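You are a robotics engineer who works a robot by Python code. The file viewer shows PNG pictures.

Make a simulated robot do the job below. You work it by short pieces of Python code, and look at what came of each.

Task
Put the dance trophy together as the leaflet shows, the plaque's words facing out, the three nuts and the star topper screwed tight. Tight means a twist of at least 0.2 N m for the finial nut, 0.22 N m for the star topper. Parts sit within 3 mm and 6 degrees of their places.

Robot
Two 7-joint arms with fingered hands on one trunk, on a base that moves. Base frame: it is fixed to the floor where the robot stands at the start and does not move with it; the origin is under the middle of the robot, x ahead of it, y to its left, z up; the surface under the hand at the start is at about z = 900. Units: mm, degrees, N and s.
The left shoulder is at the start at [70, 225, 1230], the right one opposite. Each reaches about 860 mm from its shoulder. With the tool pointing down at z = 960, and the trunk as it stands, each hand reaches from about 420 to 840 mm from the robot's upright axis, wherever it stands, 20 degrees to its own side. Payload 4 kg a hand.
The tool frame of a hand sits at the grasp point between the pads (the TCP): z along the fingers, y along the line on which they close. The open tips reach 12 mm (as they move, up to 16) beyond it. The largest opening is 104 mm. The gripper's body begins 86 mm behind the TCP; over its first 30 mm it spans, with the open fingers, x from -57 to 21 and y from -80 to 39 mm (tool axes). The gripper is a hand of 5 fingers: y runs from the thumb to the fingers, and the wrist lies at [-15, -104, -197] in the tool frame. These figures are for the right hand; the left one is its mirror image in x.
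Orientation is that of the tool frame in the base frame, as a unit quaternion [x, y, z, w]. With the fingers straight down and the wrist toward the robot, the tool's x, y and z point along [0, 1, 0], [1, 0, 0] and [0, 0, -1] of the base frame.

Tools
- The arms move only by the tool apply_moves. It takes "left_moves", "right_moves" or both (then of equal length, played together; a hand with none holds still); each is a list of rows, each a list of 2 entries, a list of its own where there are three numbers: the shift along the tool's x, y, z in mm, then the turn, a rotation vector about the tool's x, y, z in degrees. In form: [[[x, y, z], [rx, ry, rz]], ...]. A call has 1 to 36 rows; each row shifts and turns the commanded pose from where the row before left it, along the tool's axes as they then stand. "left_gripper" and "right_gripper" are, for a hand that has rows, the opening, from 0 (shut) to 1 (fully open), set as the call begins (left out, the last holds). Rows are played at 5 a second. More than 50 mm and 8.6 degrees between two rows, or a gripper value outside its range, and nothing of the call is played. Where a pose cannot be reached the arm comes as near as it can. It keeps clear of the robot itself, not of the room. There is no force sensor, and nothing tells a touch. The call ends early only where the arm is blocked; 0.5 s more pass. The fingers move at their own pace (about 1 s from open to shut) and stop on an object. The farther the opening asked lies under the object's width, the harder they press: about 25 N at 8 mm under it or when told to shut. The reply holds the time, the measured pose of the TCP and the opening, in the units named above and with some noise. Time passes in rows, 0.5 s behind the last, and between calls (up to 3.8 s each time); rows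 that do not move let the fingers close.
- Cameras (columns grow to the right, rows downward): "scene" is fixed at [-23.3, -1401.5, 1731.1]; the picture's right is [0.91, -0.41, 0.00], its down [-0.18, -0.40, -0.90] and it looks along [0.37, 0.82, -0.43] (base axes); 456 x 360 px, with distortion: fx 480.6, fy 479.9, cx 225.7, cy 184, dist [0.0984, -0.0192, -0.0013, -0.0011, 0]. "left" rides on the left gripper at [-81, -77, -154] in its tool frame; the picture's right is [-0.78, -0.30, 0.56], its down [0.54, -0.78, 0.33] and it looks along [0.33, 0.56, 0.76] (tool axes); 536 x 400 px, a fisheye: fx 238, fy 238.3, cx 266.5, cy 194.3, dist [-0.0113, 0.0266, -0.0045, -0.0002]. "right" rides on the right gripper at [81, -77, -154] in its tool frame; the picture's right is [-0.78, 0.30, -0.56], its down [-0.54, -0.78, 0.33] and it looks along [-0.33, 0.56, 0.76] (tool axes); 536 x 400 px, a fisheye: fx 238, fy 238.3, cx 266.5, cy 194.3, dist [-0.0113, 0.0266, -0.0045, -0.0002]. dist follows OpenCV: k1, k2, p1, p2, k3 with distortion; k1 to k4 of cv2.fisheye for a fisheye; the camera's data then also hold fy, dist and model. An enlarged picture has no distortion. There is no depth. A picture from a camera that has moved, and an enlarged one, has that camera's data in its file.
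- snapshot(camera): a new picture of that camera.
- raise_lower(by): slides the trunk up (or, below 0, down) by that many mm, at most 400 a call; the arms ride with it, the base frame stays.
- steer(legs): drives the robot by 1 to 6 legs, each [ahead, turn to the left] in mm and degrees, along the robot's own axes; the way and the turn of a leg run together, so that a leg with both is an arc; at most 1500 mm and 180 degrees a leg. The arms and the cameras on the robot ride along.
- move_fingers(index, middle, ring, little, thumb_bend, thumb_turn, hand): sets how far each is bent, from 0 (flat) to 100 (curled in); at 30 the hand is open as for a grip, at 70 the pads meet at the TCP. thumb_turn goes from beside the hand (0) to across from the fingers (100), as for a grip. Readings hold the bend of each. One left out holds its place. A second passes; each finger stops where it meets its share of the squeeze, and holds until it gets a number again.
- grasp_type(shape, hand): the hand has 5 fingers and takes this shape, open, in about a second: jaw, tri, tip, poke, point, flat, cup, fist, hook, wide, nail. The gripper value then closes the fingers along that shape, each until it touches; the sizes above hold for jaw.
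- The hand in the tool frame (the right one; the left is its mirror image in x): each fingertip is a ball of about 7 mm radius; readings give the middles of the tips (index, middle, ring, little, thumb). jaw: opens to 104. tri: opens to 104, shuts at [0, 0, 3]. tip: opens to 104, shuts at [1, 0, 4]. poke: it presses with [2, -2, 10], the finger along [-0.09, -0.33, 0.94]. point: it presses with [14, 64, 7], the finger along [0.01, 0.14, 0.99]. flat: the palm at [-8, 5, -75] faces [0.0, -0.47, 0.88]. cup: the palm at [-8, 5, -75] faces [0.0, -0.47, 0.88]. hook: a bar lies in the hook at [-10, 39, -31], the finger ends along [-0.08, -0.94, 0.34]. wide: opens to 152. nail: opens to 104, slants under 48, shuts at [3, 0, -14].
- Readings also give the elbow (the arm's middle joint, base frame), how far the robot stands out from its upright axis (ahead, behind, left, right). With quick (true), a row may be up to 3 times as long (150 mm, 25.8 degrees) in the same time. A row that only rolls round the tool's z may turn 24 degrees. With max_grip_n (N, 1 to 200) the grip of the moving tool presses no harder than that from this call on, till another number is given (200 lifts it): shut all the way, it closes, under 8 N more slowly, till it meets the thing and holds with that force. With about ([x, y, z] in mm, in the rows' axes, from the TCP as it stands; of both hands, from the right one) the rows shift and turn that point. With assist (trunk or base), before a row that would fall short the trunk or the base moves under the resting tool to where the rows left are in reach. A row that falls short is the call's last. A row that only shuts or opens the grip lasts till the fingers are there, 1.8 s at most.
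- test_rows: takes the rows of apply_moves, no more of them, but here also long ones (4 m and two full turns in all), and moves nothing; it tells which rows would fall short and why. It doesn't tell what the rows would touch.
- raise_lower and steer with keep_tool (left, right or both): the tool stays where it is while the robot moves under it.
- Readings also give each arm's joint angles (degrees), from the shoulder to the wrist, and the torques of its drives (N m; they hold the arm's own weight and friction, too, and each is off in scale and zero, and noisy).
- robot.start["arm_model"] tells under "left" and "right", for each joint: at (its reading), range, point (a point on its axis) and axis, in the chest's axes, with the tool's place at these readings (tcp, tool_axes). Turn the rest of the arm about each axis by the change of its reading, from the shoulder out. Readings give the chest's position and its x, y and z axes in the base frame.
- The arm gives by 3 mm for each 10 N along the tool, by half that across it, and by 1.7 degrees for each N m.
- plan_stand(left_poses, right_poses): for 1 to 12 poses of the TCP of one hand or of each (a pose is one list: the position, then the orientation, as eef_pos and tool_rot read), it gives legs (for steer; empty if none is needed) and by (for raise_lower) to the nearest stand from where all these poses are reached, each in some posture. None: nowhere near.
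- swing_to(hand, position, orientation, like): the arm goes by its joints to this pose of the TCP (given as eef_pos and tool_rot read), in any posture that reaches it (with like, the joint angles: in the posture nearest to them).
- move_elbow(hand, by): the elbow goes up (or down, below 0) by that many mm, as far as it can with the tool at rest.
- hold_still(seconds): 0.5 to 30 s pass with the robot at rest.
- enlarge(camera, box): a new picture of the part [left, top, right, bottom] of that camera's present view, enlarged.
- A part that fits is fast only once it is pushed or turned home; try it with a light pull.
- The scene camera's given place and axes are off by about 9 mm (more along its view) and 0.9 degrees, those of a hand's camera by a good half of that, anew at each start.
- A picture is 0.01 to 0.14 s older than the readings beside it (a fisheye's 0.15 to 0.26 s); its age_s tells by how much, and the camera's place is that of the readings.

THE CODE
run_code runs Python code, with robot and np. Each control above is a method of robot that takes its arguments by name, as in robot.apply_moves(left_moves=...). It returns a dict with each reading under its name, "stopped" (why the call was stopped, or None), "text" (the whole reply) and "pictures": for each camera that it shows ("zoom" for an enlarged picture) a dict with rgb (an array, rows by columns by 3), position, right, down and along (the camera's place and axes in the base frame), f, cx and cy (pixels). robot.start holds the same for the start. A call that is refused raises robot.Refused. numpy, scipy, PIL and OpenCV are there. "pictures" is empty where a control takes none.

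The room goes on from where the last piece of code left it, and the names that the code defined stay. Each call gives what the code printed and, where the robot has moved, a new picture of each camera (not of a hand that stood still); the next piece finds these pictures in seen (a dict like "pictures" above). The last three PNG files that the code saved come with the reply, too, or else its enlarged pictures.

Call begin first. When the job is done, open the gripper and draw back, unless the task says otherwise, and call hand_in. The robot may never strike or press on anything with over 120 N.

Request:
begin()

```text
The code runs in /workdir/runs/start0.
time_s: 0.0
left_eef_pos: [471.2, 201.0, 1185.1]
left_tool_rot: [0.707, 0.707, 0.0, -0.001]
left_gripper_width: 103.8
left_shape: jaw
left_bend: [30.0, 30.0, 30.0, 30.0, 30.0, 97.0]
left_fingertips: [[-5.8, 57.9, 3.3], [10.8, 58.6, 4.1], [27.6, 59.6, 0.0], [42.9, 57.0, -18.9], [0.0, -59.1, 2.6]]
left_joint angles: [81.6, 49.2, -47.4, 124.5, 69.0, -109.1, 60.9]
left_joint torques: [9.25, 2.12, 3.46, -1.07, -0.84, 0.29, 0.05]
left_elbow: [293.8, 465.6, 1211.4]
right_eef_pos: [543.0, -235.8, 1208.8]
right_tool_rot: [0.707, 0.707, 0.0, -0.001]
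right_gripper_width: 103.6
right_shape: jaw
right_bend: [30.0, 30.0, 30.0, 30.0, 30.0, 97.0]
right_fingertips: [[5.9, 57.4, 3.2], [-11.4, 59.7, 3.3], [-28.1, 59.5, 0.4], [-43.4, 57.2, -18.6], [0.2, -59.5, 2.1]]
right_joint angles: [82.7, 46.8, -46.4, 107.9, -115.6, 105.4, -133.8]
right_joint torques: [9.72, 1.0, 7.37, -0.57, -0.48, -0.77, 0.06]
right_elbow: [306.3, -453.8, 1212.3]
trunk travel left (down, up): [-725.0, 215.0]
robot x, y, heading: [2.2, -0.8, -0.1]
stands out: [619.0, 270.0, 542.0, 536.0]
chest position: [0.3, 1.0, 1230.4]
chest axes: [[1.0, 0.0, -0.0002], [0.0, 1.0, 0.0], [0.0002, 0.0, 1.0]]
at 0 s; pictures: scene, right, left
```

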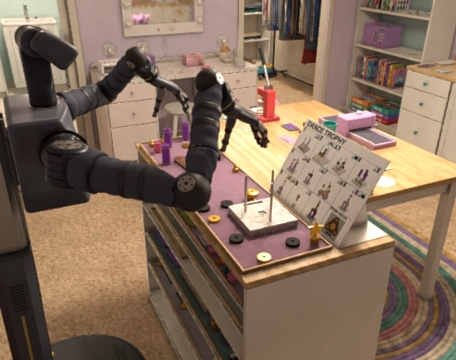

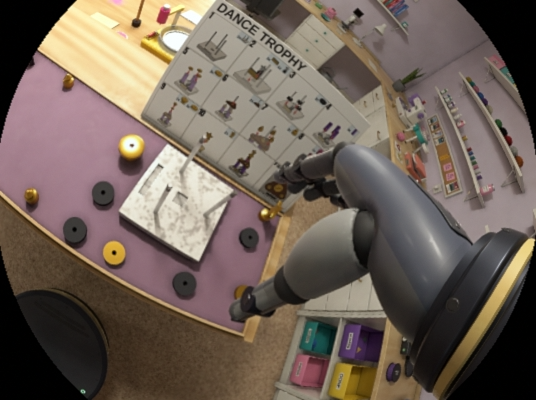

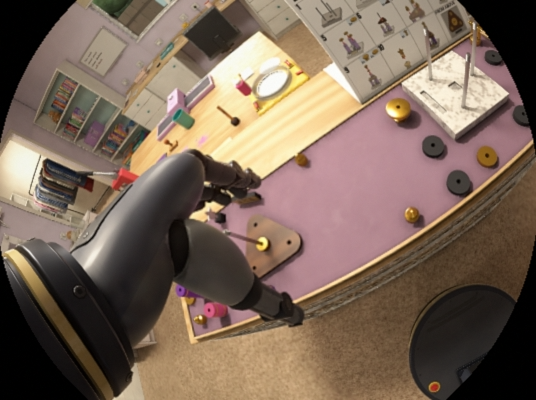

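```python
import cv2, json
from PIL import Image
print(robot.start.keys())
print(robot.start['arm_model'])
for k,v in robot.start['pictures'].items():
    print(k,{a:(b if a!='rgb' else b.shape) for a,b in v.items()})
r=robot.enlarge(camera='right',box=[140,0,380,200])
print({a:(b if a!='rgb' else b.shape) for a,b in r['pictures']['zoom'].items()})
r=robot.enlarge(camera='scene',box=[265,110,395,250])
r=robot.enlarge(camera='scene',box=[130,110,340,280])
```

```text
dict_keys(['stopped', 'text', 'time_s', 'left_eef_pos', 'left_tool_rot', 'left_gripper_width', 'left_shape', 'left_bend', 'left_fingertips', 'left_joint angles', 'left_joint torques', 'left_elbow', 'right_eef_pos', 'right_tool_rot', 'right_gripper_width', 'right_shape', 'right_bend', 'right_fingertips', 'right_joint angles', 'right_joint torques', 'right_elbow', 'trunk travel left (down, up)', 'robot x, y, heading', 'stands out', 'chest position', 'chest axes', 'pictures', 'arm_model'])
{'left': {'at': [81.6, 49.23, -47.4, 124.54, 69.02, -109.13, 60.86], 'range': [[-66.0, 170.0], [-23.0, 147.0], [-147.0, 147.0], [2.0, 144.0], [-164.0, 164.0], [-115.0, 115.0], [-172.0, 172.0]], 'point': [[69.8, 155.0, 0.1], [69.8, 225.0, 0.1], [133.7, 300.0, -9.4], [295.9, 465.3, -19.6], [330.8, 390.5, 38.9], [366.5, 216.5, 152.5], [399.6, 216.5, 108.6]], 'axis': [[0.0, -1.0, 0.0], [0.1459, 0.0, 0.9893], [-0.646, -0.7574, 0.0953], [0.3998, -0.442, -0.803], [-0.1695, 0.8253, -0.5386], [-0.698, -0.4864, -0.5256], [-0.6018, 0.0006, 0.7986]], 'slides': [False, False, False, False, False, False, False], 'tcp': [470.9, 201.4, -44.8], 'tool_axes': [[0.0008, 1.0, -0.0001], [1.0, -0.0008, 0.0], [0.0, -0.0001, -1.0]]}, 'right': {'at': [82.68, 46.79, -46.41, 107.9, -115.61, 105.4, -133.81], 'range': [[-66.0, 170.0], [-23.0, 147.0], [-147.0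, 147.0], [2.0, 144.0], [-164.0, 164.0], [-115.0, 115.0], [-172.0, 172.0]], 'point': [[69.8, -155.0, 0.1], [69.8, -225.0, 0.1], [137.0, -297.2, -8.5], [306.1, -455.6, -16.3], [359.8, -397.4, 46.7], [438.4, -250.7, 176.0], [471.5, -250.7, 132.1]], 'axis': [[0.0, -1.0, 0.0], [-0.1272, 0.0, -0.9919], [0.6791, -0.7289, -0.0871], [-0.4063, -0.472, 0.7824], [0.3731, 0.6959, 0.6136], [-0.5765, 0.6921, -0.4344], [0.6018, 0.0001, -0.7986]], 'slides': [False, False, False, False, False, False, False], 'tcp': [542.9, -235.7, -21.2], 'tool_axes': [[-0.0003, 1.0, -0.0001], [1.0, 0.0003, 0.0], [0.0, -0.0001, -1.0]]}}
scene {'position': array([  -23.3, -1401.5,  1731.1]), 'right': array([ 0.9121, -0.4099,  0.    ]), 'down': array([-0.1782, -0.3966, -0.9005]), 'along': array([ 0.3692,  0.8214, -0.4348]), 'f': 480.6, 'cx': 225.7, 'cy': 184.0, 'fy': 479.9, 'dist': array([ 0.0984, -0.0192, -0.0013, -0.0011,  0.    ]), 'model': 'radial', 'age_s': 0.028, 'rgb': (360, 456, 3)}
right {'position': array([ 467. , -153.2, 1362.6]), 'right': array([ 0.2964, -0.7759,  0.557 ]), 'down': array([-0.7773, -0.5348, -0.3315]), 'along': array([ 0.555 , -0.3346, -0.7616]), 'f': 238.0, 'cx': 266.5, 'cy': 194.3, 'fy': 238.3, 'dist': array([-0.0113,  0.0266, -0.0045, -0.0002]), 'model': 'fisheye', 'age_s': 0.233, 'rgb': (400, 536, 3)}
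left {'position': array([ 393.5,  120.2, 1339.5]), 'right': array([-0.2965, -0.7756, -0.5572]), 'down': array([-0.7764,  0.5355, -0.3323]), 'along': array([ 0.5562,  0.3341, -0.761 ]), 'f': 238.0, 'cx': 266.5, 'cy': 194.3, 'fy': 238.3, 'dist': array([-0.0113,  0.0266, -0.0045, -0.0002]), 'model': 'fisheye', 'age_s': 0.255, 'rgb': (400, 536, 3)}
{'position': array([ 467. , -153.2, 1362.6]), 'right': array([ 0.2964, -0.7759,  0.557 ]), 'down': array([-0.7773, -0.5348, -0.3315]), 'along': array([ 0.555 , -0.3346, -0.7616]), 'f': 363.1, 'cx': 286.1, 'cy': 482.6, 'age_s': 0.233, 'rgb': (536, 536, 3)}
at 0 s; pictures: 002_zoom.png, 003_zoom.png, 004_zoom.png
```

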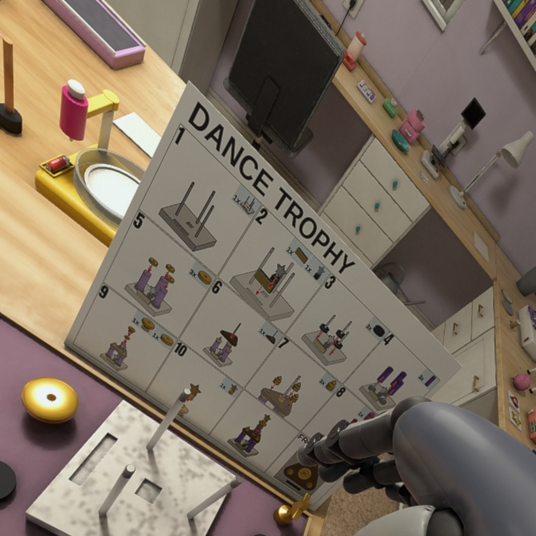

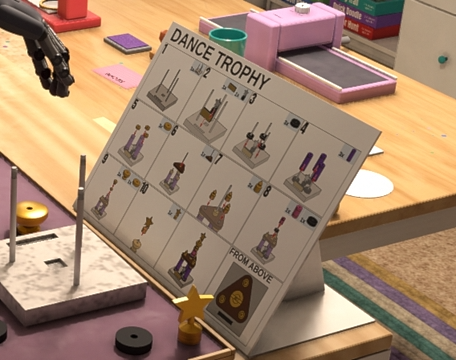

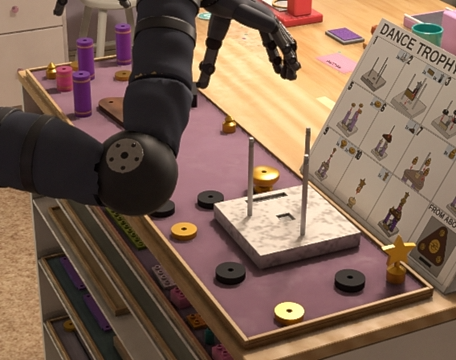

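```python
import time
from scipy.spatial.transform import Rotation as Rot
def zoom(cam,box):
    return robot.enlarge(camera=cam,box=[int(round(b)) for b in box])['pictures']['zoom']
def save(img,name,scale=1):
    if isinstance(img,dict): img=img['rgb']
    im=Image.fromarray(np.ascontiguousarray(img))
    if scale!=1: im=im.resize((int(im.width*scale),int(im.height*scale)),Image.LANCZOS)
    im.save(name)
a=zoom('scene',[285,115,345,175]); b=zoom('scene',[330,135,390,195]); c=zoom('scene',[270,155,330,215]);d=zoom('scene',[305,180,375,250])
print(a['rgb'].shape)
save(np.hstack([a['rgb'],b['rgb']]),'a.png',1.6)
save(np.hstack([c['rgb'],d['rgb']]),'b.png',1.6)
```

```text
(360, 456, 3)
at 0 s; pictures: a.png, b.png
```

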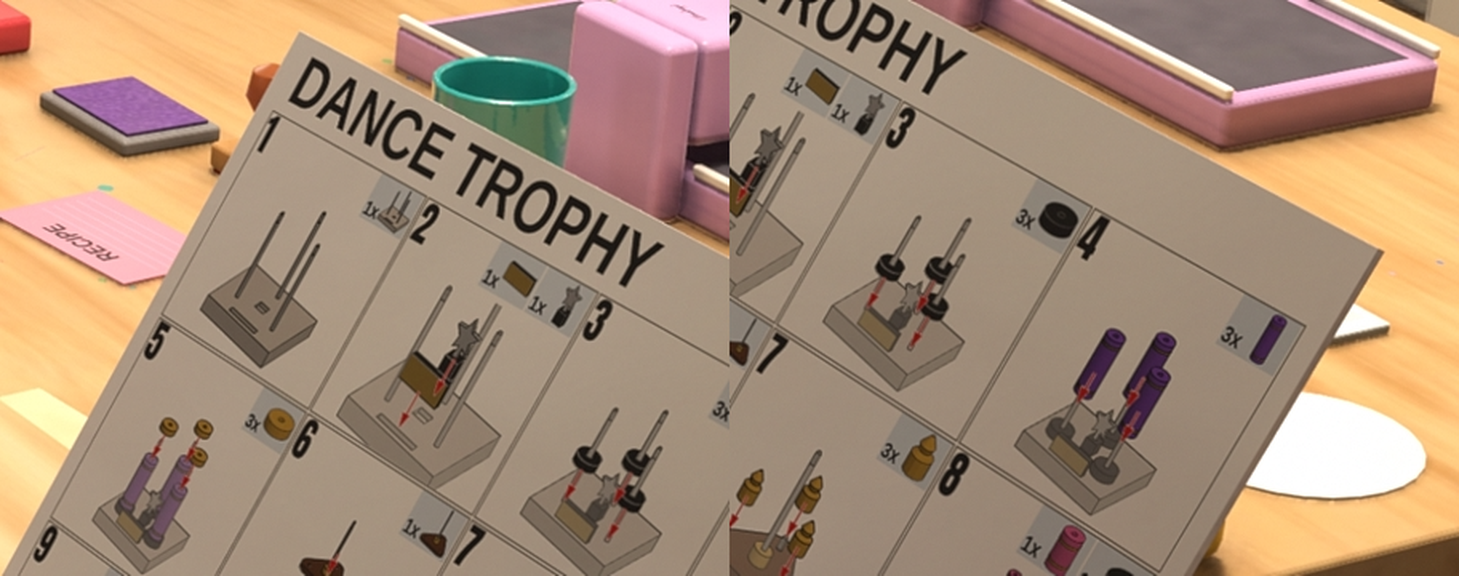

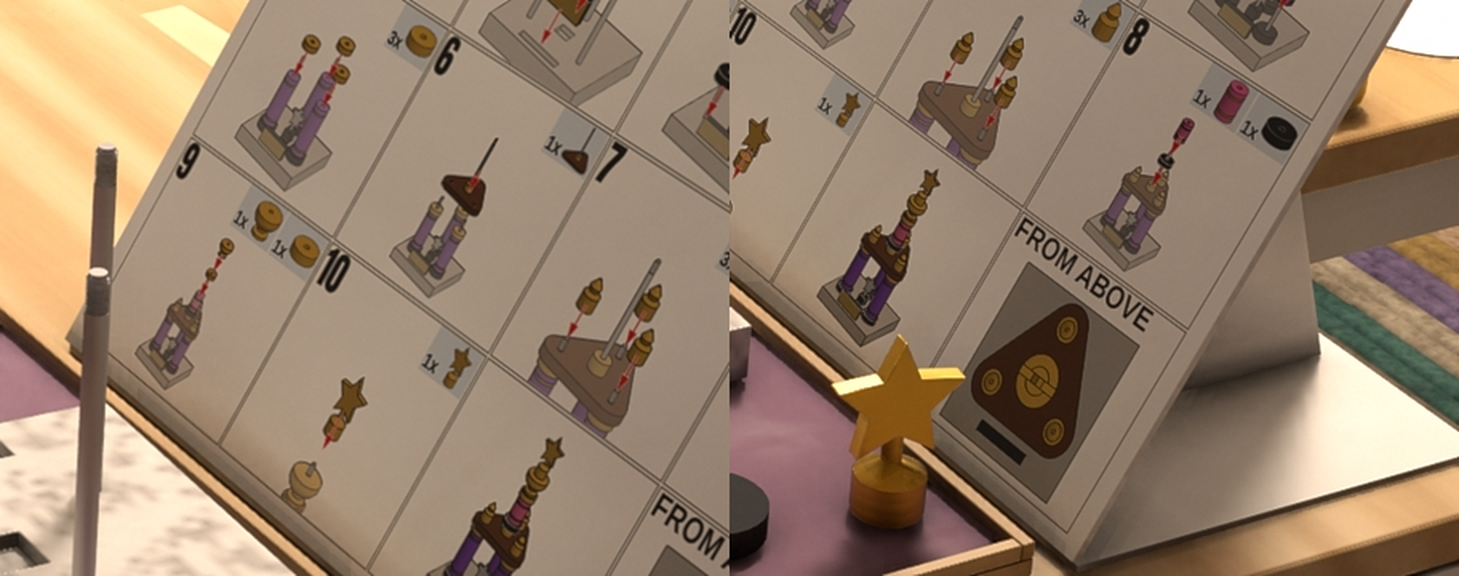

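```python
src = r'''
import numpy as np, cv2
from PIL import Image
from scipy.spatial.transform import Rotation as Rot
def camR(p): return np.array([p['right'],p['down'],p['along']],float)
def proj(p,X):
    X=np.asarray(X,float); sh=X.shape[:-1]
    c=(X.reshape(-1,3)-p['position'])@camR(p).T
    m=p.get('model'); fx=p['f']; fy=p.get('fy',fx)
    if m=='fisheye':
        r=np.hypot(c[:,0],c[:,1])+1e-12; th=np.arctan2(r,c[:,2]); k=p['dist']
        td=th*(1+k[0]*th**2+k[1]*th**4+k[2]*th**6+k[3]*th**8)
        x=c[:,0]/r*td; y=c[:,1]/r*td
    else:
        x=c[:,0]/c[:,2]; y=c[:,1]/c[:,2]
        if m=='radial':
            k1,k2,p1,p2,k3=p['dist']; r2=x*x+y*y; f=1+k1*r2+k2*r2**2+k3*r2**3
            x,y=x*f+2*p1*x*y+p2*(r2+2*x*x), y*f+p1*(r2+2*y*y)+2*p2*x*y
    return np.stack([fx*x+p['cx'],fy*y+p['cy']],-1).reshape(sh+(2,))
def ray(p,uv):
    uv=np.asarray(uv,float).reshape(-1,2)
    m=p.get('model'); fx=p['f']; fy=p.get('fy',fx)
    x=(uv[:,0]-p['cx'])/fx; y=(uv[:,1]-p['cy'])/fy
    if m=='fisheye':
        td=np.hypot(x,y)+1e-12; th=td.copy(); k=p['dist']
        for _ in range(20): th=td/(1+k[0]*th**2+k[1]*th**4+k[2]*th**6+k[3]*th**8)
        c=np.stack([x/td*np.sin(th),y/td*np.sin(th),np.cos(th)],-1)
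    else:
        if m=='radial':
            K=np.array([[fx,0,p['cx']],[0,fy,p['cy']],[0,0,1]])
            q=cv2.undistortPoints(uv.reshape(-1,1,2),K,np.array(p['dist'])).reshape(-1,2); x,y=q[:,0],q[:,1]
        c=np.stack([x,y,np.ones_like(x)],-1); c/=np.linalg.norm(c,axis=1,keepdims=True)
    d=c@camR(p); d/=np.linalg.norm(d,axis=1,keepdims=True)
    return d[0] if len(d)==1 else d
def onz(p,uv,z):
    d=ray(p,uv); o=np.asarray(p['position'],float)
    t=(z-o[2])/d[...,2]
    return o+d*np.asarray(t)[...,None]
def tri(obs):
    A=np.zeros((3,3)); b=np.zeros(3)
    for p,uv in obs:
        d=ray(p,uv); M=np.eye(3)-np.outer(d,d); A+=M; b+=M@p['position']
    X=np.linalg.solve(A,b)
    res=[np.linalg.norm(np.cross(ray(p,uv),X-p['position'])) for p,uv in obs]
    return X,np.round(res,2)
'''
open('/workdir/geo.py','w').write(src); exec(src)
np.set_printoptions(precision=2,suppress=True,linewidth=160)
a=zoom('left',[160,150,320,350]); b=zoom('right',[40,110,300,340]); c=zoom('scene',[135,115,205,180])
save(a,'a.png',1.5); save(b,'b.png',1.5); save(c,'c.png',1.5)
print(onz(b,(268,268),900))
```

```text
[ 508.59 -111.41  900.  ]
at 0 s; pictures: a.png, b.png, c.png
```

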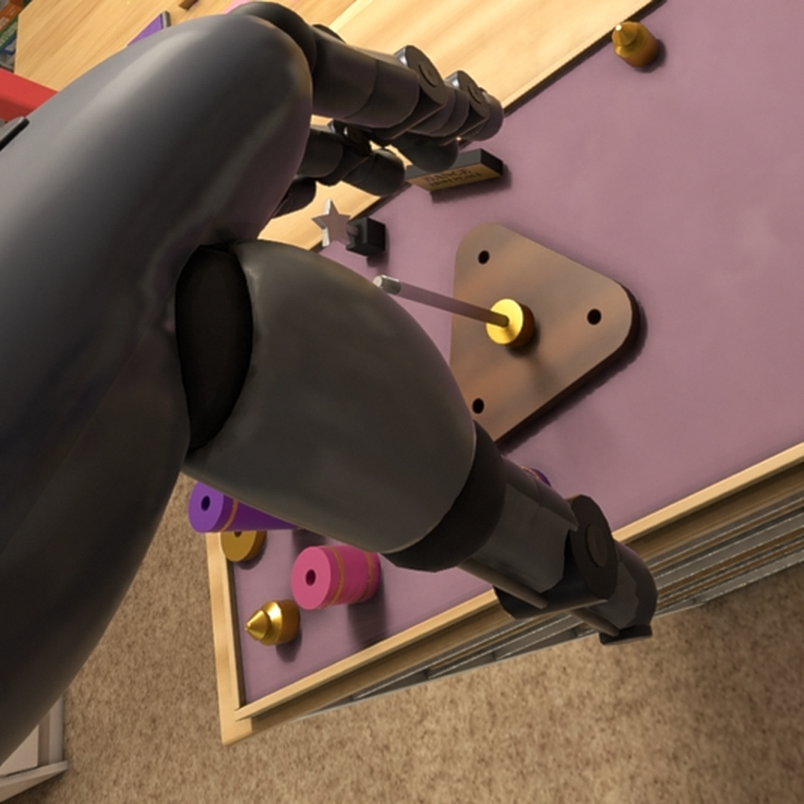

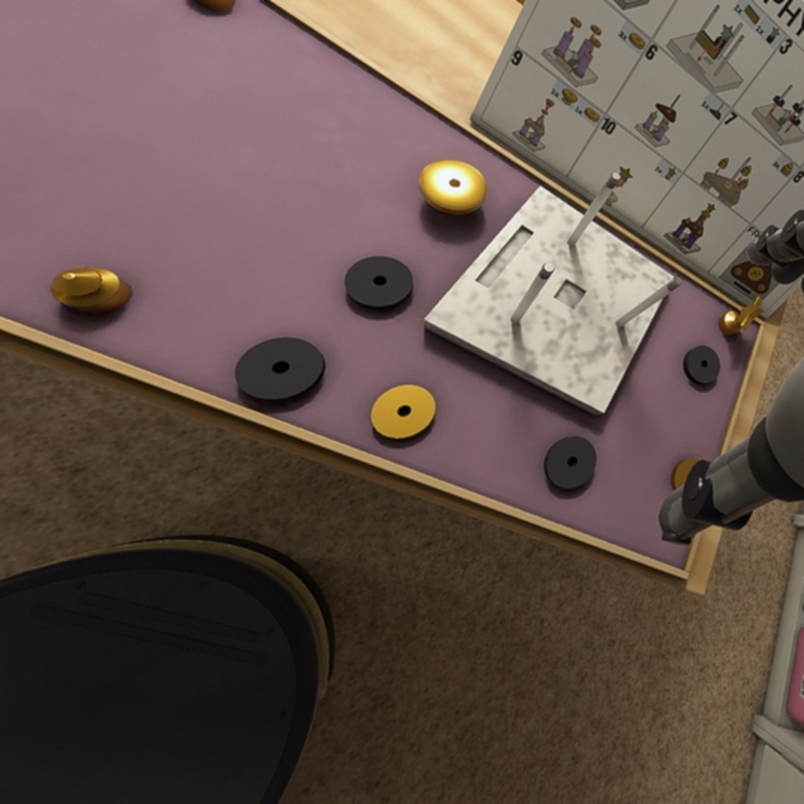

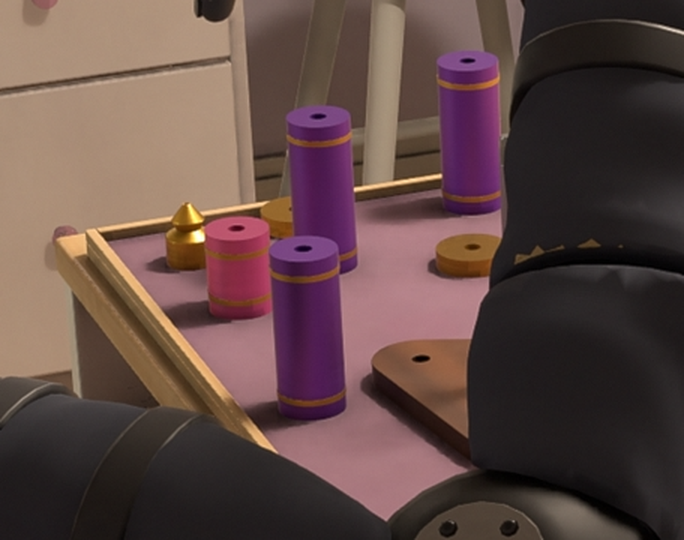

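```python
src2 = r'''
class St: pass
G=St(); G.S=robot.start; G.cmd={}; G.log=[]
def upd(r):
    if 'left_eef_pos' in r: G.S=r
    if r.get('stopped'): print('STOPPED:',r['stopped'])
    return r
def meas(h,r=None):
    r=r or G.S
    return np.array(r[h+'_eef_pos'],float), Rot.from_quat(r[h+'_tool_rot'])
R0=Rot.from_matrix(np.array([[0,1,0],[1,0,0],[0,0,-1.]]).T)
def down(yaw=0,tx=0,ty=0):
    # yaw about base z (ccw from above), then tilts about tool x, y
    return Rot.from_euler('z',yaw,degrees=True)*R0*Rot.from_rotvec([tx,ty,0],degrees=True)
def rows_to(p0,r0,p1,r1,step=40,astep=7,n=None):
    p1=np.asarray(p1,float)
    dv=(r0.inv()*r1).as_rotvec(degrees=True)
    if n is None: n=int(max(1,np.ceil(np.linalg.norm(p1-p0)/step-1e-9),np.ceil(np.linalg.norm(dv)/astep-1e-9)))
    rows=[]; r=r0
    for i in range(n):
        d=r.inv().apply((p1-p0)/n); rows.append([d.tolist(),(dv/n).tolist()]); r=r*Rot.from_rotvec(dv/n,degrees=True)
    return rows
def path_rows(h,wps,step=40,astep=7):
    p,r=G.cmd[h]; rows=[]
    for w in wps:
        p1=np.asarray(w[0],float); r1=w[1] if len(w)>1 and w[1] is not None else r
        st=w[2] if len(w)>2 else step
        rows+=rows_to(p,r,p1,r1,st,astep); p,r=p1,r1
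    return rows,p,r
def play(h,rows,grip=None,**kw):
    r=None
    for i in range(0,len(rows),36):
        ch=rows[i:i+36]; a={h+'_moves':ch}
        if grip is not None and i==0: a[h+'_gripper']=float(grip)
        r=upd(robot.apply_moves(**a,**kw))
        p,q=G.cmd[h]
        for d,v in ch:
            p=p+q.apply(d); q=q*Rot.from_rotvec(v,degrees=True)
        G.cmd[h]=(p,q)
        G.log.append((h,p,q,{k:v for k,v in r.items() if k!='pictures'}))
        if r.get('stopped') or 'short' in r['text']:
            print(r['text']); G.bad=True; return r
    return r
def err(h):
    p,q=meas(h); cp,cq=G.cmd[h]
    return p-cp,(q*cq.inv()).as_rotvec(degrees=True)
def rep(h):
    p,q=meas(h); e,a=err(h)
    print(h,'t',G.S['time_s'],'p',p,'err',e,'aerr',a,'w',G.S[h+'_gripper_width'],'J',G.S[h+'_joint angles'])
def go(h,*wps,step=40,astep=7,grip=None,quiet=False,**kw):
    G.bad=False
    rows,p,q=path_rows(h,wps,step,astep)
    r=play(h,rows,grip,**kw)
    if not quiet: rep(h)
    if G.bad: raise RuntimeError('move stopped or short')
    return r
def test(h,*wps):
    rows,p,q=path_rows(h,wps,1000,60)
    return robot.test_rows(**{h+'_moves':rows})['text']
def gripto(h,g,n=1,**kw):
    G.bad=False
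    return play(h,[[[0,0,0],[0,0,0]]]*n,g,**kw)
def hold(s=0.5): return upd(robot.hold_still(seconds=s))
def snap(c): return robot.snapshot(camera=c)['pictures'][c]
'''
open('/workdir/mot.py','w').write(src2); exec(src2)
L=[hold(0.5) for i in range(8)]
for h in ['left','right']:
    P=np.array([r[h+'_eef_pos'] for r in L]); Q=np.array([r[h+'_tool_rot'] for r in L]); T=np.array([r[h+'_joint torques'] for r in L]); J=np.array([r[h+'_joint angles'] for r in L])
    print(h,P.mean(0),P.std(0),Q.mean(0)*1000,Q.std(0)*1000,T.mean(0),T.std(0),J.std(0))
    G.cmd[h]=(P.mean(0),R0)
print(L[-1]['text'])
print([r['robot x, y, heading'] for r in L]); print([r['chest position'] for r in L])
print(test('left',((600,-200,1100),down(-30))))
print(test('left',((600,-200,1100),down(0))))
print(test('right',((600,-200,1100),down(60))))
```

```text
left [ 471.2   201.   1185.19] [0.   0.   0.03] [707. 707.   0.  -1.] [0. 0. 0. 0.] [ 8.94  1.82  3.89 -0.85 -0.8   0.29  0.1 ] [0.29 0.21 0.19 0.3  0.04 0.02 0.03] [0. 0. 0. 0. 0. 0. 0.]
right [ 543.   -235.82 1208.89] [0.   0.04 0.03] [707. 707.   0.  -1.] [0. 0. 0. 0.] [ 9.88  0.77  6.88 -0.28 -0.43 -0.66  0.1 ] [0.26 0.27 0.17 0.38 0.04 0.05 0.04] [0. 0. 0. 0. 0. 0. 0.]
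time_s: 4.1
left_eef_pos: [471.2, 201.0, 1185.2]
left_tool_rot: [0.707, 0.707, 0.0, -0.001]
left_gripper_width: 103.8
left_shape: jaw
left_bend: [30.0, 30.0, 30.0, 30.0, 30.0, 97.0]
left_fingertips: [[-5.8, 57.9, 3.3], [10.8, 58.6, 4.1], [27.6, 59.6, 0.0], [42.9, 57.0, -18.9], [0.0, -59.1, 2.6]]
left_joint angles: [81.6, 49.2, -47.4, 124.5, 69.0, -109.1, 60.9]
left_joint torques: [9.2, 1.45, 4.03, -0.58, -0.71, 0.3, 0.07]
left_elbow: [293.8, 465.6, 1211.4]
right_eef_pos: [543.0, -235.8, 1208.9]
right_tool_rot: [0.707, 0.707, 0.0, -0.001]
right_gripper_width: 103.6
right_shape: jaw
right_bend: [30.0, 30.0, 30.0, 30.0, 30.0, 97.0]
right_fingertips: [[5.9, 57.4, 3.2], [-11.4, 59.7, 3.3], [-28.1, 59.5, 0.4], [-43.4, 57.2, -18.6], [0.2, -59.5, 2.1]]
right_joint angles: [82.7, 46.8, -46.4, 107.9, -115.6, 105.4, -133.8]
right_joint torques: [9.68, 0.31, 6.69, -1.0, -0.42, -0.63, 0.06]
right_elbow: [306.3, -453.8, 1212.3]
trunk travel left (down, up): [-725.0, 215.0]
robot x, y, heading: [2.2, -0.8, -0.1]
stands out: [619.0, 270.0, 542.0, 536.0]
chest position: [0.3, 1.0, 1230.4]
chest axes: [[1.0, 0.0, -0.0002], [0.0, 1.0, 0.0], [0.0002, 0.0, 1.0]]
[[2.2, -0.8, -0.1], [2.2, -0.8, -0.1], [2.2, -0.8, -0.1], [2.2, -0.8, -0.1], [2.2, -0.8, -0.1], [2.2, -0.8, -0.1], [2.2, -0.8, -0.1], [2.2, -0.8, -0.1]]
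[[0.3, 1.0, 1230.4], [0.3, 1.0, 1230.4], [0.3, 1.0, 1230.4], [0.3, 1.0, 1230.4], [0.3, 1.0, 1230.4], [0.3, 1.0, 1230.4], [0.3, 1.0, 1230.4], [0.3, 1.0, 1230.4]]
every row is in reach
left fingertips at the last pose, as now bent (base frame): [[647.0, -234.0, 1097.0], [656.0, -220.0, 1096.0], [666.0, -206.0, 1100.0], [671.0, -191.0, 1119.0], [549.0, -170.0, 1098.0]]
left hand would fall short: row 1 (row 1: the arm would meet the other arm; short by 13.0 mm and 0.0 degrees; the last pose is in reach with the trunk moved by 100.0 mm; with assist the robot looks for a place from which the rows are in reach)
left fingertips at the last pose, as now bent (base frame): [[658.0, -206.0, 1097.0], [659.0, -189.0, 1096.0], [660.0, -172.0, 1100.0], [657.0, -157.0, 1119.0], [541.0, -200.0, 1098.0]]
right hand would fall short: row 1 (row 1: joint 7 at its end (1 is at the shoulder); short by 49.0 mm and 23.0 degrees; another posture of the arm reaches the last pose; with assist the robot looks for a place from which the rows are in reach)
right fingertips at the last pose, as now bent (base frame): [[624.0, -147.0, 1097.0], [639.0, -154.0, 1096.0], [654.0, -163.0, 1100.0], [666.0, -172.0, 1119.0], [571.0, -251.0, 1098.0]]
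at 4 s; pictures: scene
```

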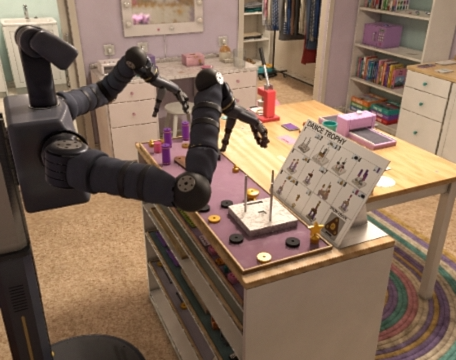

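```python
src3 = r'''
G.cal={}   # cam -> (rotvec in cam frame, shift in cam frame)
def fixp(p,cam):
    p=dict(p); p['cam']=cam; p['R_raw']=camR(p); p['pos_raw']=np.array(p['position'],float)
    return refix(p)
def orth(M):
    u,s,vt=np.linalg.svd(M); return u@vt
def refix(p):
    R=orth(p['R_raw']); t=p['pos_raw']
    if p['cam'] in G.cal:
        w,d=G.cal[p['cam']]
        t=t+R.T@d; R=Rot.from_rotvec(w).as_matrix()@R
    p['right'],p['down'],p['along']=R; p['position']=t
    return p
def snap(c): return fixp(robot.snapshot(camera=c)['pictures'][c],c)
def zoom(cam,box):
    return fixp(robot.enlarge(camera=cam,box=[int(round(b)) for b in box])['pictures']['zoom'],cam)
SZ={'scene':(456,360),'left':(536,400),'right':(536,400)}
def zoom_at(cam,X,half,s=None):
    s=s or snap(cam); X=np.asarray(X,float)
    d=X-s['position']; d/=np.linalg.norm(d)
    u=np.cross(d,s['down']); u/=np.linalg.norm(u); v=np.cross(d,u)
    an=np.linspace(0,2*np.pi,16)
    uv=proj(s,X+half*(np.cos(an)[:,None]*u+np.sin(an)[:,None]*v))
    lo=uv.min(0); hi=uv.max(0); W,H=SZ[cam]
    box=[max(0,lo[0]),max(0,lo[1]),min(W,hi[0]),min(H,hi[1])]
    return zoom(cam,box)
def virt(p,X,half,N=600,up=(0,0,1)):
    X=np.asarray(X,float); d=X-p['position']; L=np.linalg.norm(d); d=d/L
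    r=np.cross(d,up); r/=np.linalg.norm(r); dn=np.cross(d,r)
    q=dict(position=p['position'],right=r,down=dn,along=d,f=N/2*L/half,cx=(N-1)/2,cy=(N-1)/2)
    uu,vv=np.meshgrid(np.arange(N),np.arange(N))
    D=ray(q,np.stack([uu,vv],-1)); m=proj(p,p['position']+D*100).reshape(N,N,2).astype(np.float32)
    q['rgb']=cv2.remap(p['rgb'],m[...,0],m[...,1],cv2.INTER_CUBIC)
    return q
def look(cam,X,half,N=600,s=None,up=(0,0,1)):
    z=zoom_at(cam,X,half*1.12,s); q=virt(z,X,half,N,up); q['src']=z; return q
def ortho(p,z,c,hx,hy,res):
    # top view: image up = +x, image left = +y
    xs=c[0]+hx-np.arange(int(2*hx/res)+1)*res; ys=c[1]+hy-np.arange(int(2*hy/res)+1)*res
    XX,YY=np.meshgrid(xs,ys,indexing='ij'); P=np.stack([XX,YY,np.full_like(XX,z)],-1)
    m=proj(p,P).astype(np.float32)
    return cv2.remap(p['rgb'],m[...,0],m[...,1],cv2.INTER_CUBIC)
def draw(p,pts,col=(0,255,0),closed=False,img=None,dots=False):
    img=p['rgb'].copy() if img is None else img
    uv=proj(p,np.asarray(pts,float).reshape(-1,3))
    if dots:
        for u in uv: cv2.circle(img,tuple(int(a) for a in np.round(u*16)),32,col,-1,cv2.LINE_AA,4)
    else: cv2.polylines(img,[np.round(uv*16).astype(np.int32)],closed,col,1,cv2.LINE_AA,4)
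    return img
def circ(c,r,n=48,R=None):
    a=np.linspace(0,2*np.pi,n,endpoint=False); P=np.stack([r*np.cos(a),r*np.sin(a),0*a],-1)
    if R is not None: P=R.apply(P)
    return np.asarray(c,float)+P
def grid(img,st=100):
    img=np.ascontiguousarray(img).copy()
    for x in range(0,img.shape[1],st):
        cv2.line(img,(x,0),(x,8),(255,255,0),1); cv2.putText(img,str(x),(x+2,20),0,0.4,(255,255,0),1)
    for y in range(st,img.shape[0],st):
        cv2.line(img,(0,y),(8,y),(255,255,0),1); cv2.putText(img,str(y),(10,y+4),0,0.4,(255,255,0),1)
    return img
'''
open('/workdir/vis.py','w').write(src3); exec(src3)
go('left',((500,400,1150),down(0)))
s=snap('left')
z=zoom('left',[40,60,400,400])
save(ortho(s,900,(600,250),220,330,0.6),'a.png')
save(z,'b.png',1.5)
```

```text
left t 5.8 p [ 498.9  399.1 1151.1] err [-1.1 -0.9  1.1] aerr [ 0.    0.16 -0.16] w 103.8 J [69.5, 79.1, -44.2, 111.2, 77.4, -83.1, 28.8]
at 6 s; pictures: scene, left, a.png, b.png
```

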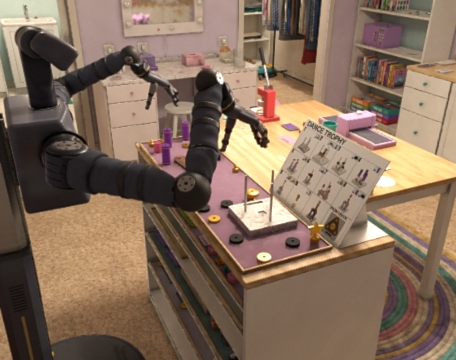

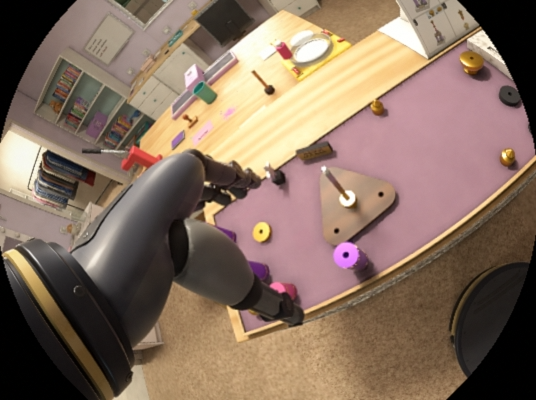

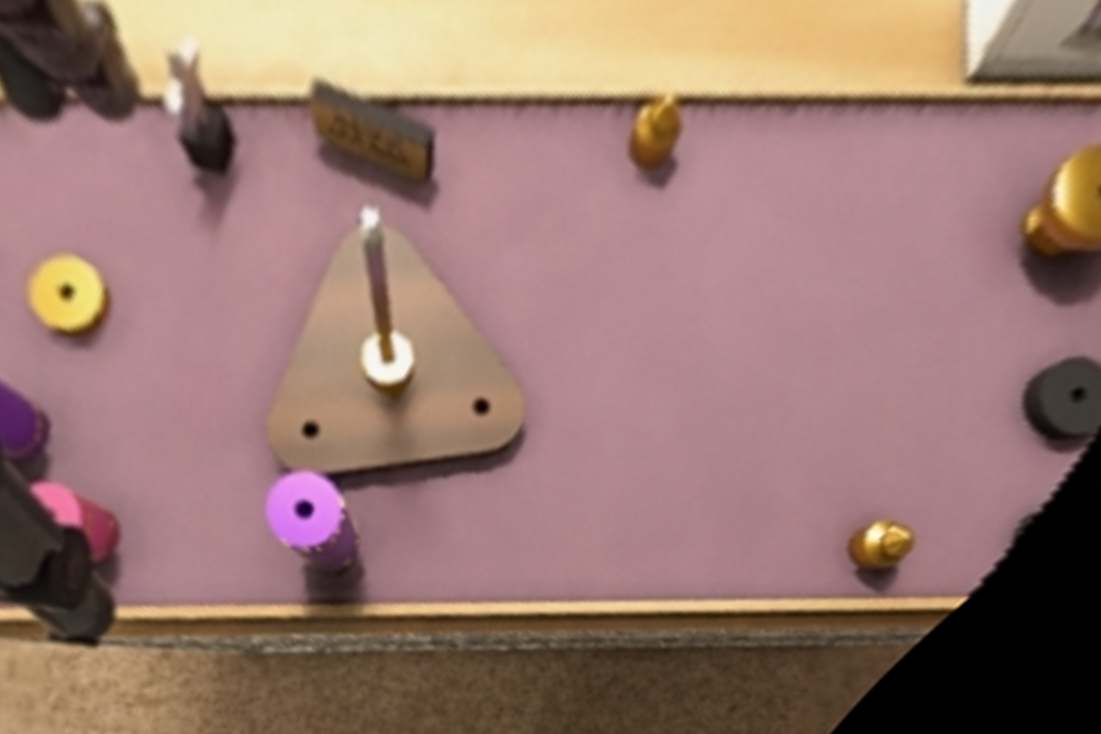

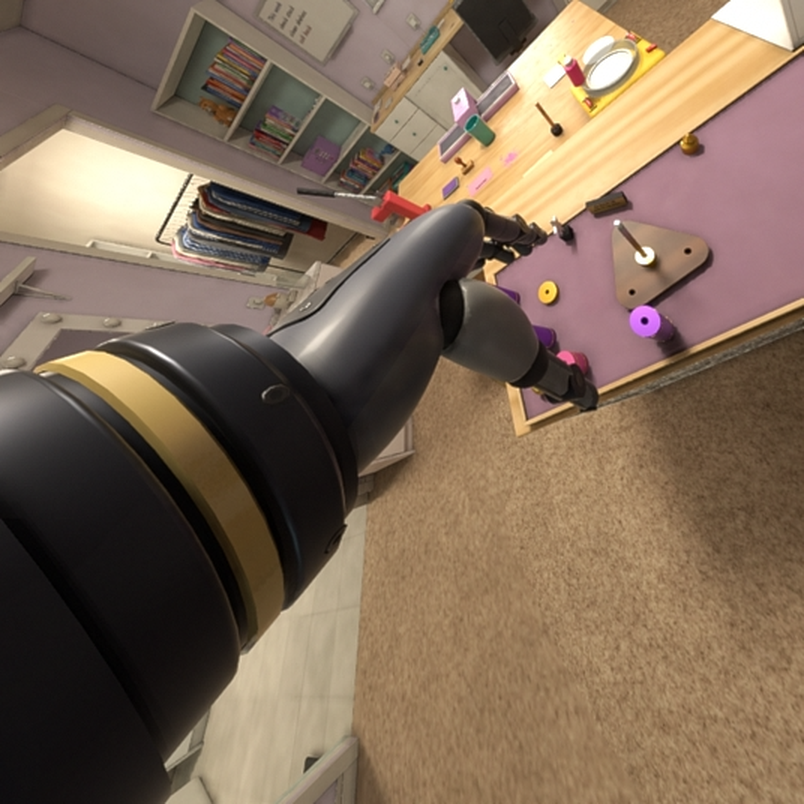

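```python
for i in range(3):
    hold(1.0); rep('left')
s1=snap('left')
print(test('left',((520,640,1150),down(0))))
go('left',((500,660,1150),down(10)))
hold(1.0); rep('left')
s2=snap('left')
save(grid(ortho(s2,900,(600,500),220,250,0.5)),'a.png')
q=look('left',(600,560,930),170,800); save(grid(q['rgb']),'b.png')
```

```text
left t 6.8 p [ 499.1  399.  1150.9] err [-0.9 -1.   0.9] aerr [0.08 0.08 0.  ] w 103.8 J [69.6, 79.0, -44.3, 111.3, 77.3, -83.1, 28.9]
left t 7.8 p [ 499.2  398.9 1151. ] err [-0.8 -1.1  1. ] aerr [0.08 0.08 0.  ] w 103.8 J [69.6, 79.0, -44.3, 111.3, 77.3, -83.1, 28.9]
left t 8.8 p [ 499.2  398.9 1151. ] err [-0.8 -1.1  1. ] aerr [0.08 0.08 0.  ] w 103.8 J [69.6, 79.0, -44.3, 111.3, 77.3, -83.1, 28.9]
every row is in reach
left fingertips at the last pose, as now bent (base frame): [[578.0, 635.0, 1147.0], [579.0, 652.0, 1146.0], [580.0, 669.0, 1150.0], [577.0, 684.0, 1169.0], [461.0, 641.0, 1148.0]]
left t 10.7 p [ 500.1  659.9 1151.3] err [ 0.1 -0.1  1.3] aerr [ 0.09 -0.07 -0.18] w 103.8 J [67.5, 81.6, -39.4, 68.0, 80.6, -77.9, -7.9]
left t 11.7 p [ 500.2  660.2 1150.9] err [0.2 0.2 0.9] aerr [ 0.09 -0.07 -0.02] w 103.8 J [67.4, 81.7, -39.5, 68.1, 80.5, -77.8, -7.8]
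at 12 s; pictures: scene, left, a.png, b.png
```

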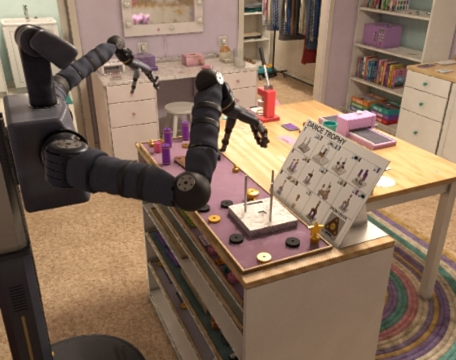

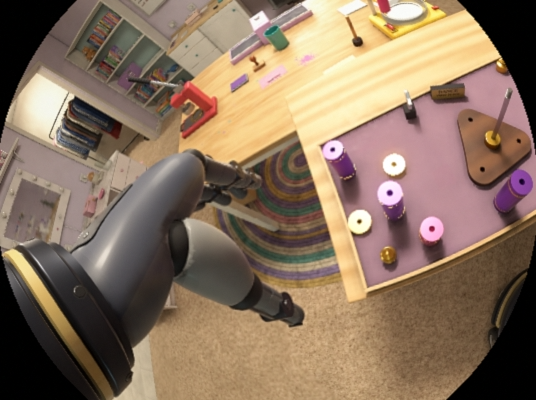

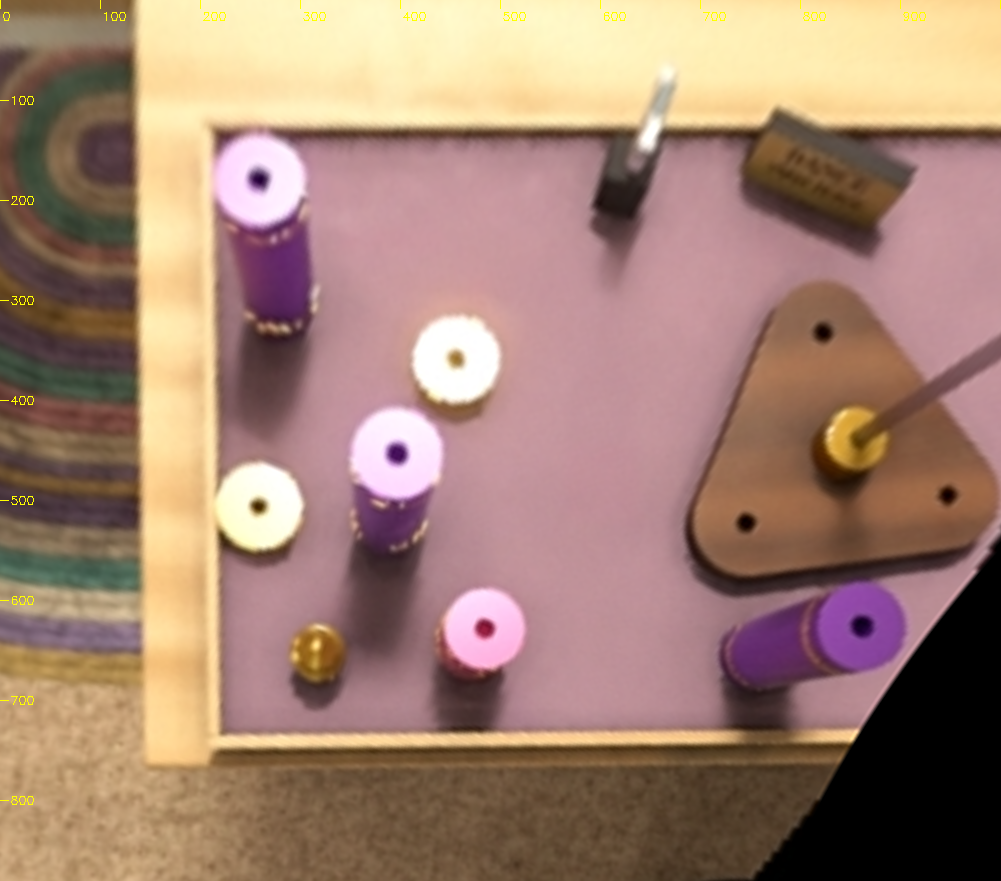

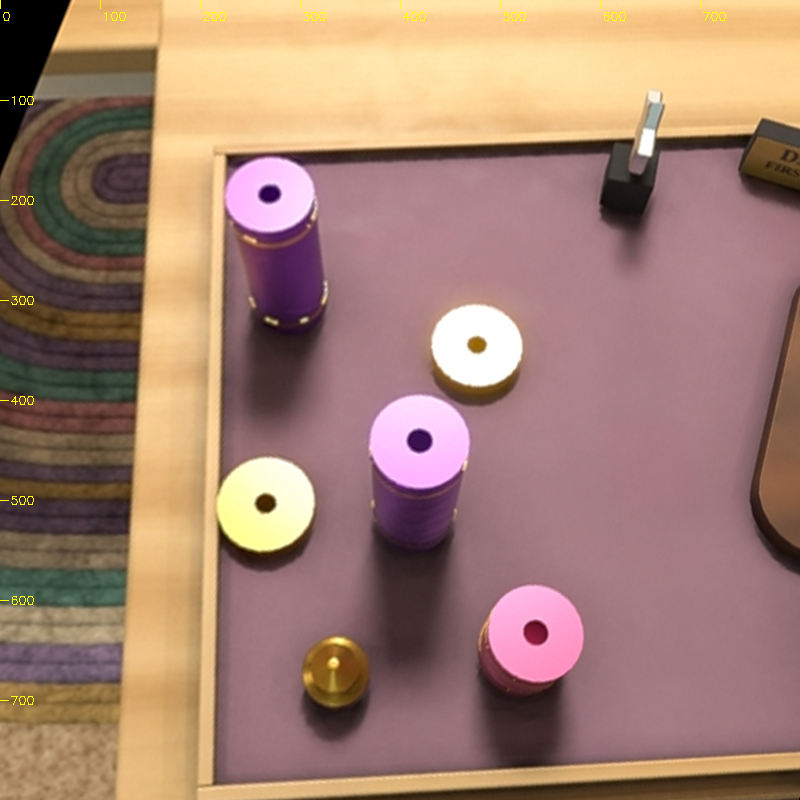

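```python
s=snap('right')
z=zoom('right',[20,100,300,340])
save(grid(ortho(z,900,(600,-200),220,300,0.5)),'a.png')
print(onz(s,[(176,205),(140,118),(279,215)],920))
for y in [-90,-60,-30,0,15,30]:
    print(y,test('right',((560,-250,1170),down(y))).split('\n')[0])
```

```text
[[ 643.95 -174.87  920.  ]
 [ 765.2    -0.48  920.  ]
 [ 759.6  -398.61  920.  ]]
-90 every row is in reach
-60 every row is in reach
-30 every row is in reach
0 every row is in reach
15 every row is in reach
30 every row is in reach
at 12 s; pictures: scene, a.png
```

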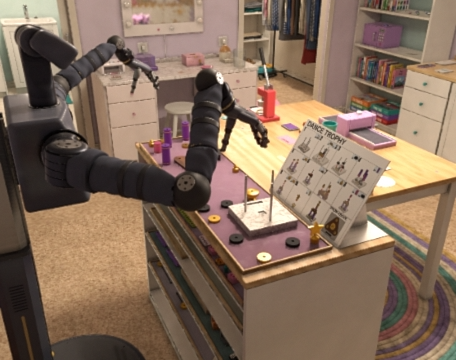

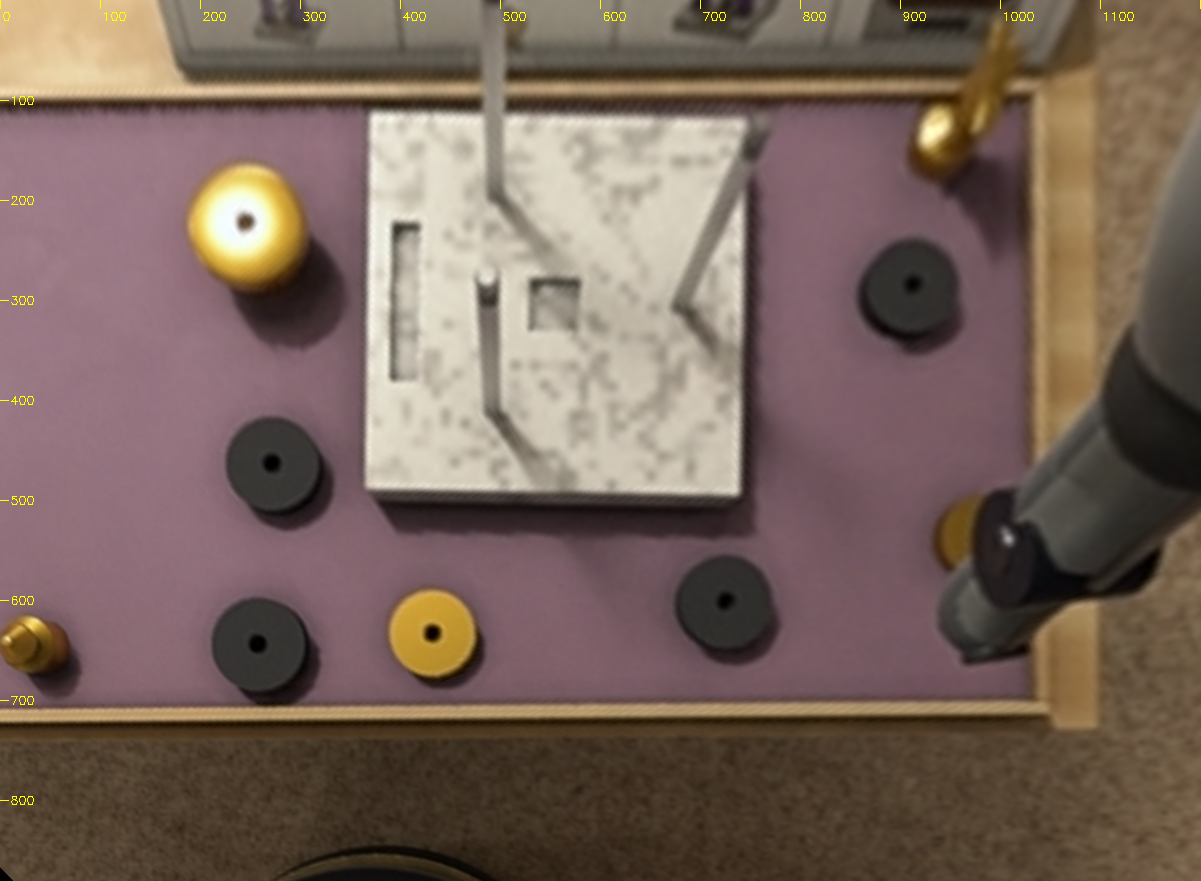

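```python
MB=np.array([655,-175,925.]); LF=[np.array([835,-100,1030.]),np.array([835,-300,1030.])]
views={'right':[],'left':[]}
def calview(h):
    hold(1.0); s=snap(h); v=dict(s=s,pose=meas(h),cmd=G.cmd[h],J=G.S[h+'_joint angles'],z=[])
    for X,half in [(MB,125),(LF[0],150),(LF[1],150)]:
        try: v['z'].append(zoom_at(h,X,half,s))
        except Exception as e: print('zoom fail',e); v['z'].append(None)
    views[h].append(v); rep(h)
poses=[((543,-236,1209),down(0)),((620,-330,1160),down(0)),((520,-330,1150),down(25)),((560,-250,1150),down(-35)),((600,-280,1180),down(-60)),((540,-380,1160),down(0,20,0)),((560,-200,1160),down(-10,25,15)),((560,-400,1160),down(20,10,-20)),((500,-200,1120),down(-20,35,0))]
for P in poses:
    t=test('right',P).split('\n')[0]
    if 'every row' not in t: print(P[0],t); continue
    go('right',P,quiet=True); calview('right')
save(np.vstack([np.hstack([cv2.resize(v['z'][k]['rgb'],(220,220)) for v in views['right']]) for k in range(3)]),'a.png')
```

```text
right t 13.4 p [ 542.9 -235.8 1208.2] err [-0.1  0.2 -0.8] aerr [0.08 0.08 0.  ] w 103.6 J [82.9, 47.6, -47.7, 108.5, -115.2, 104.3, -133.2]
right t 15.7 p [ 617.8 -331.8 1159.3] err [-2.2 -1.8 -0.7] aerr [0.08 0.08 0.  ] w 103.9 J [77.2, 52.6, -48.7, 91.4, -117.7, 88.9, -151.6]
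right t 18.1 p [ 519.8 -330.1 1150. ] err [-0.2 -0.1  0. ] aerr [-0.19  0.12 -0.09] w 103.9 J [68.0, 68.6, -41.6, 107.2, -95.9, 82.5, -170.9]
right t 21.4 p [ 560.1 -249.7 1149.9] err [ 0.1  0.3 -0.1] aerr [ 0.05 -0.1   0.18] w 103.9 J [86.5, 45.3, -65.0, 107.3, -125.7, 111.7, -98.4]
right t 23.7 p [ 600.4 -280.7 1179.1] err [ 0.4 -0.7 -0.9] aerr [-0.16 -0.28  0.13] w 103.9 J [101.7, 39.2, -82.1, 88.8, -119.3, 114.9, -82.2]
right t 26.8 p [ 540.5 -380.3 1159. ] err [ 0.5 -0.3 -1. ] aerr [-0.15 -0.29  0.11] w 103.9 J [103.1, 61.8, -82.5, 86.7, -92.2, 93.7, -155.3]
right t 29.4 p [ 561.4 -199.9 1157.7] err [ 1.4  0.1 -2.3] aerr [-0.31 -0.08  0.16] w 103.9 J [100.5, 47.0, -81.4, 88.2, -84.8, 88.1, -122.9]
right t 33.4 p [ 561.3 -399.8 1157.9] err [ 1.3  0.2 -2.1] aerr [ 0.29  0.09 -0.19] w 103.9 J [135.3, 61.9, -127.0, 97.9, -92.7, 67.8, -172.6]
right t 36.6 p [ 502.4 -198.7 1119. ] err [ 2.4  1.3 -1. ] aerr [-0.13 -0.06  0.14] w 103.9 J [124.2, 40.9, -120.3, 94.3, -67.1, 81.6, -114.9]
at 37 s; pictures: scene, right, a.png
```

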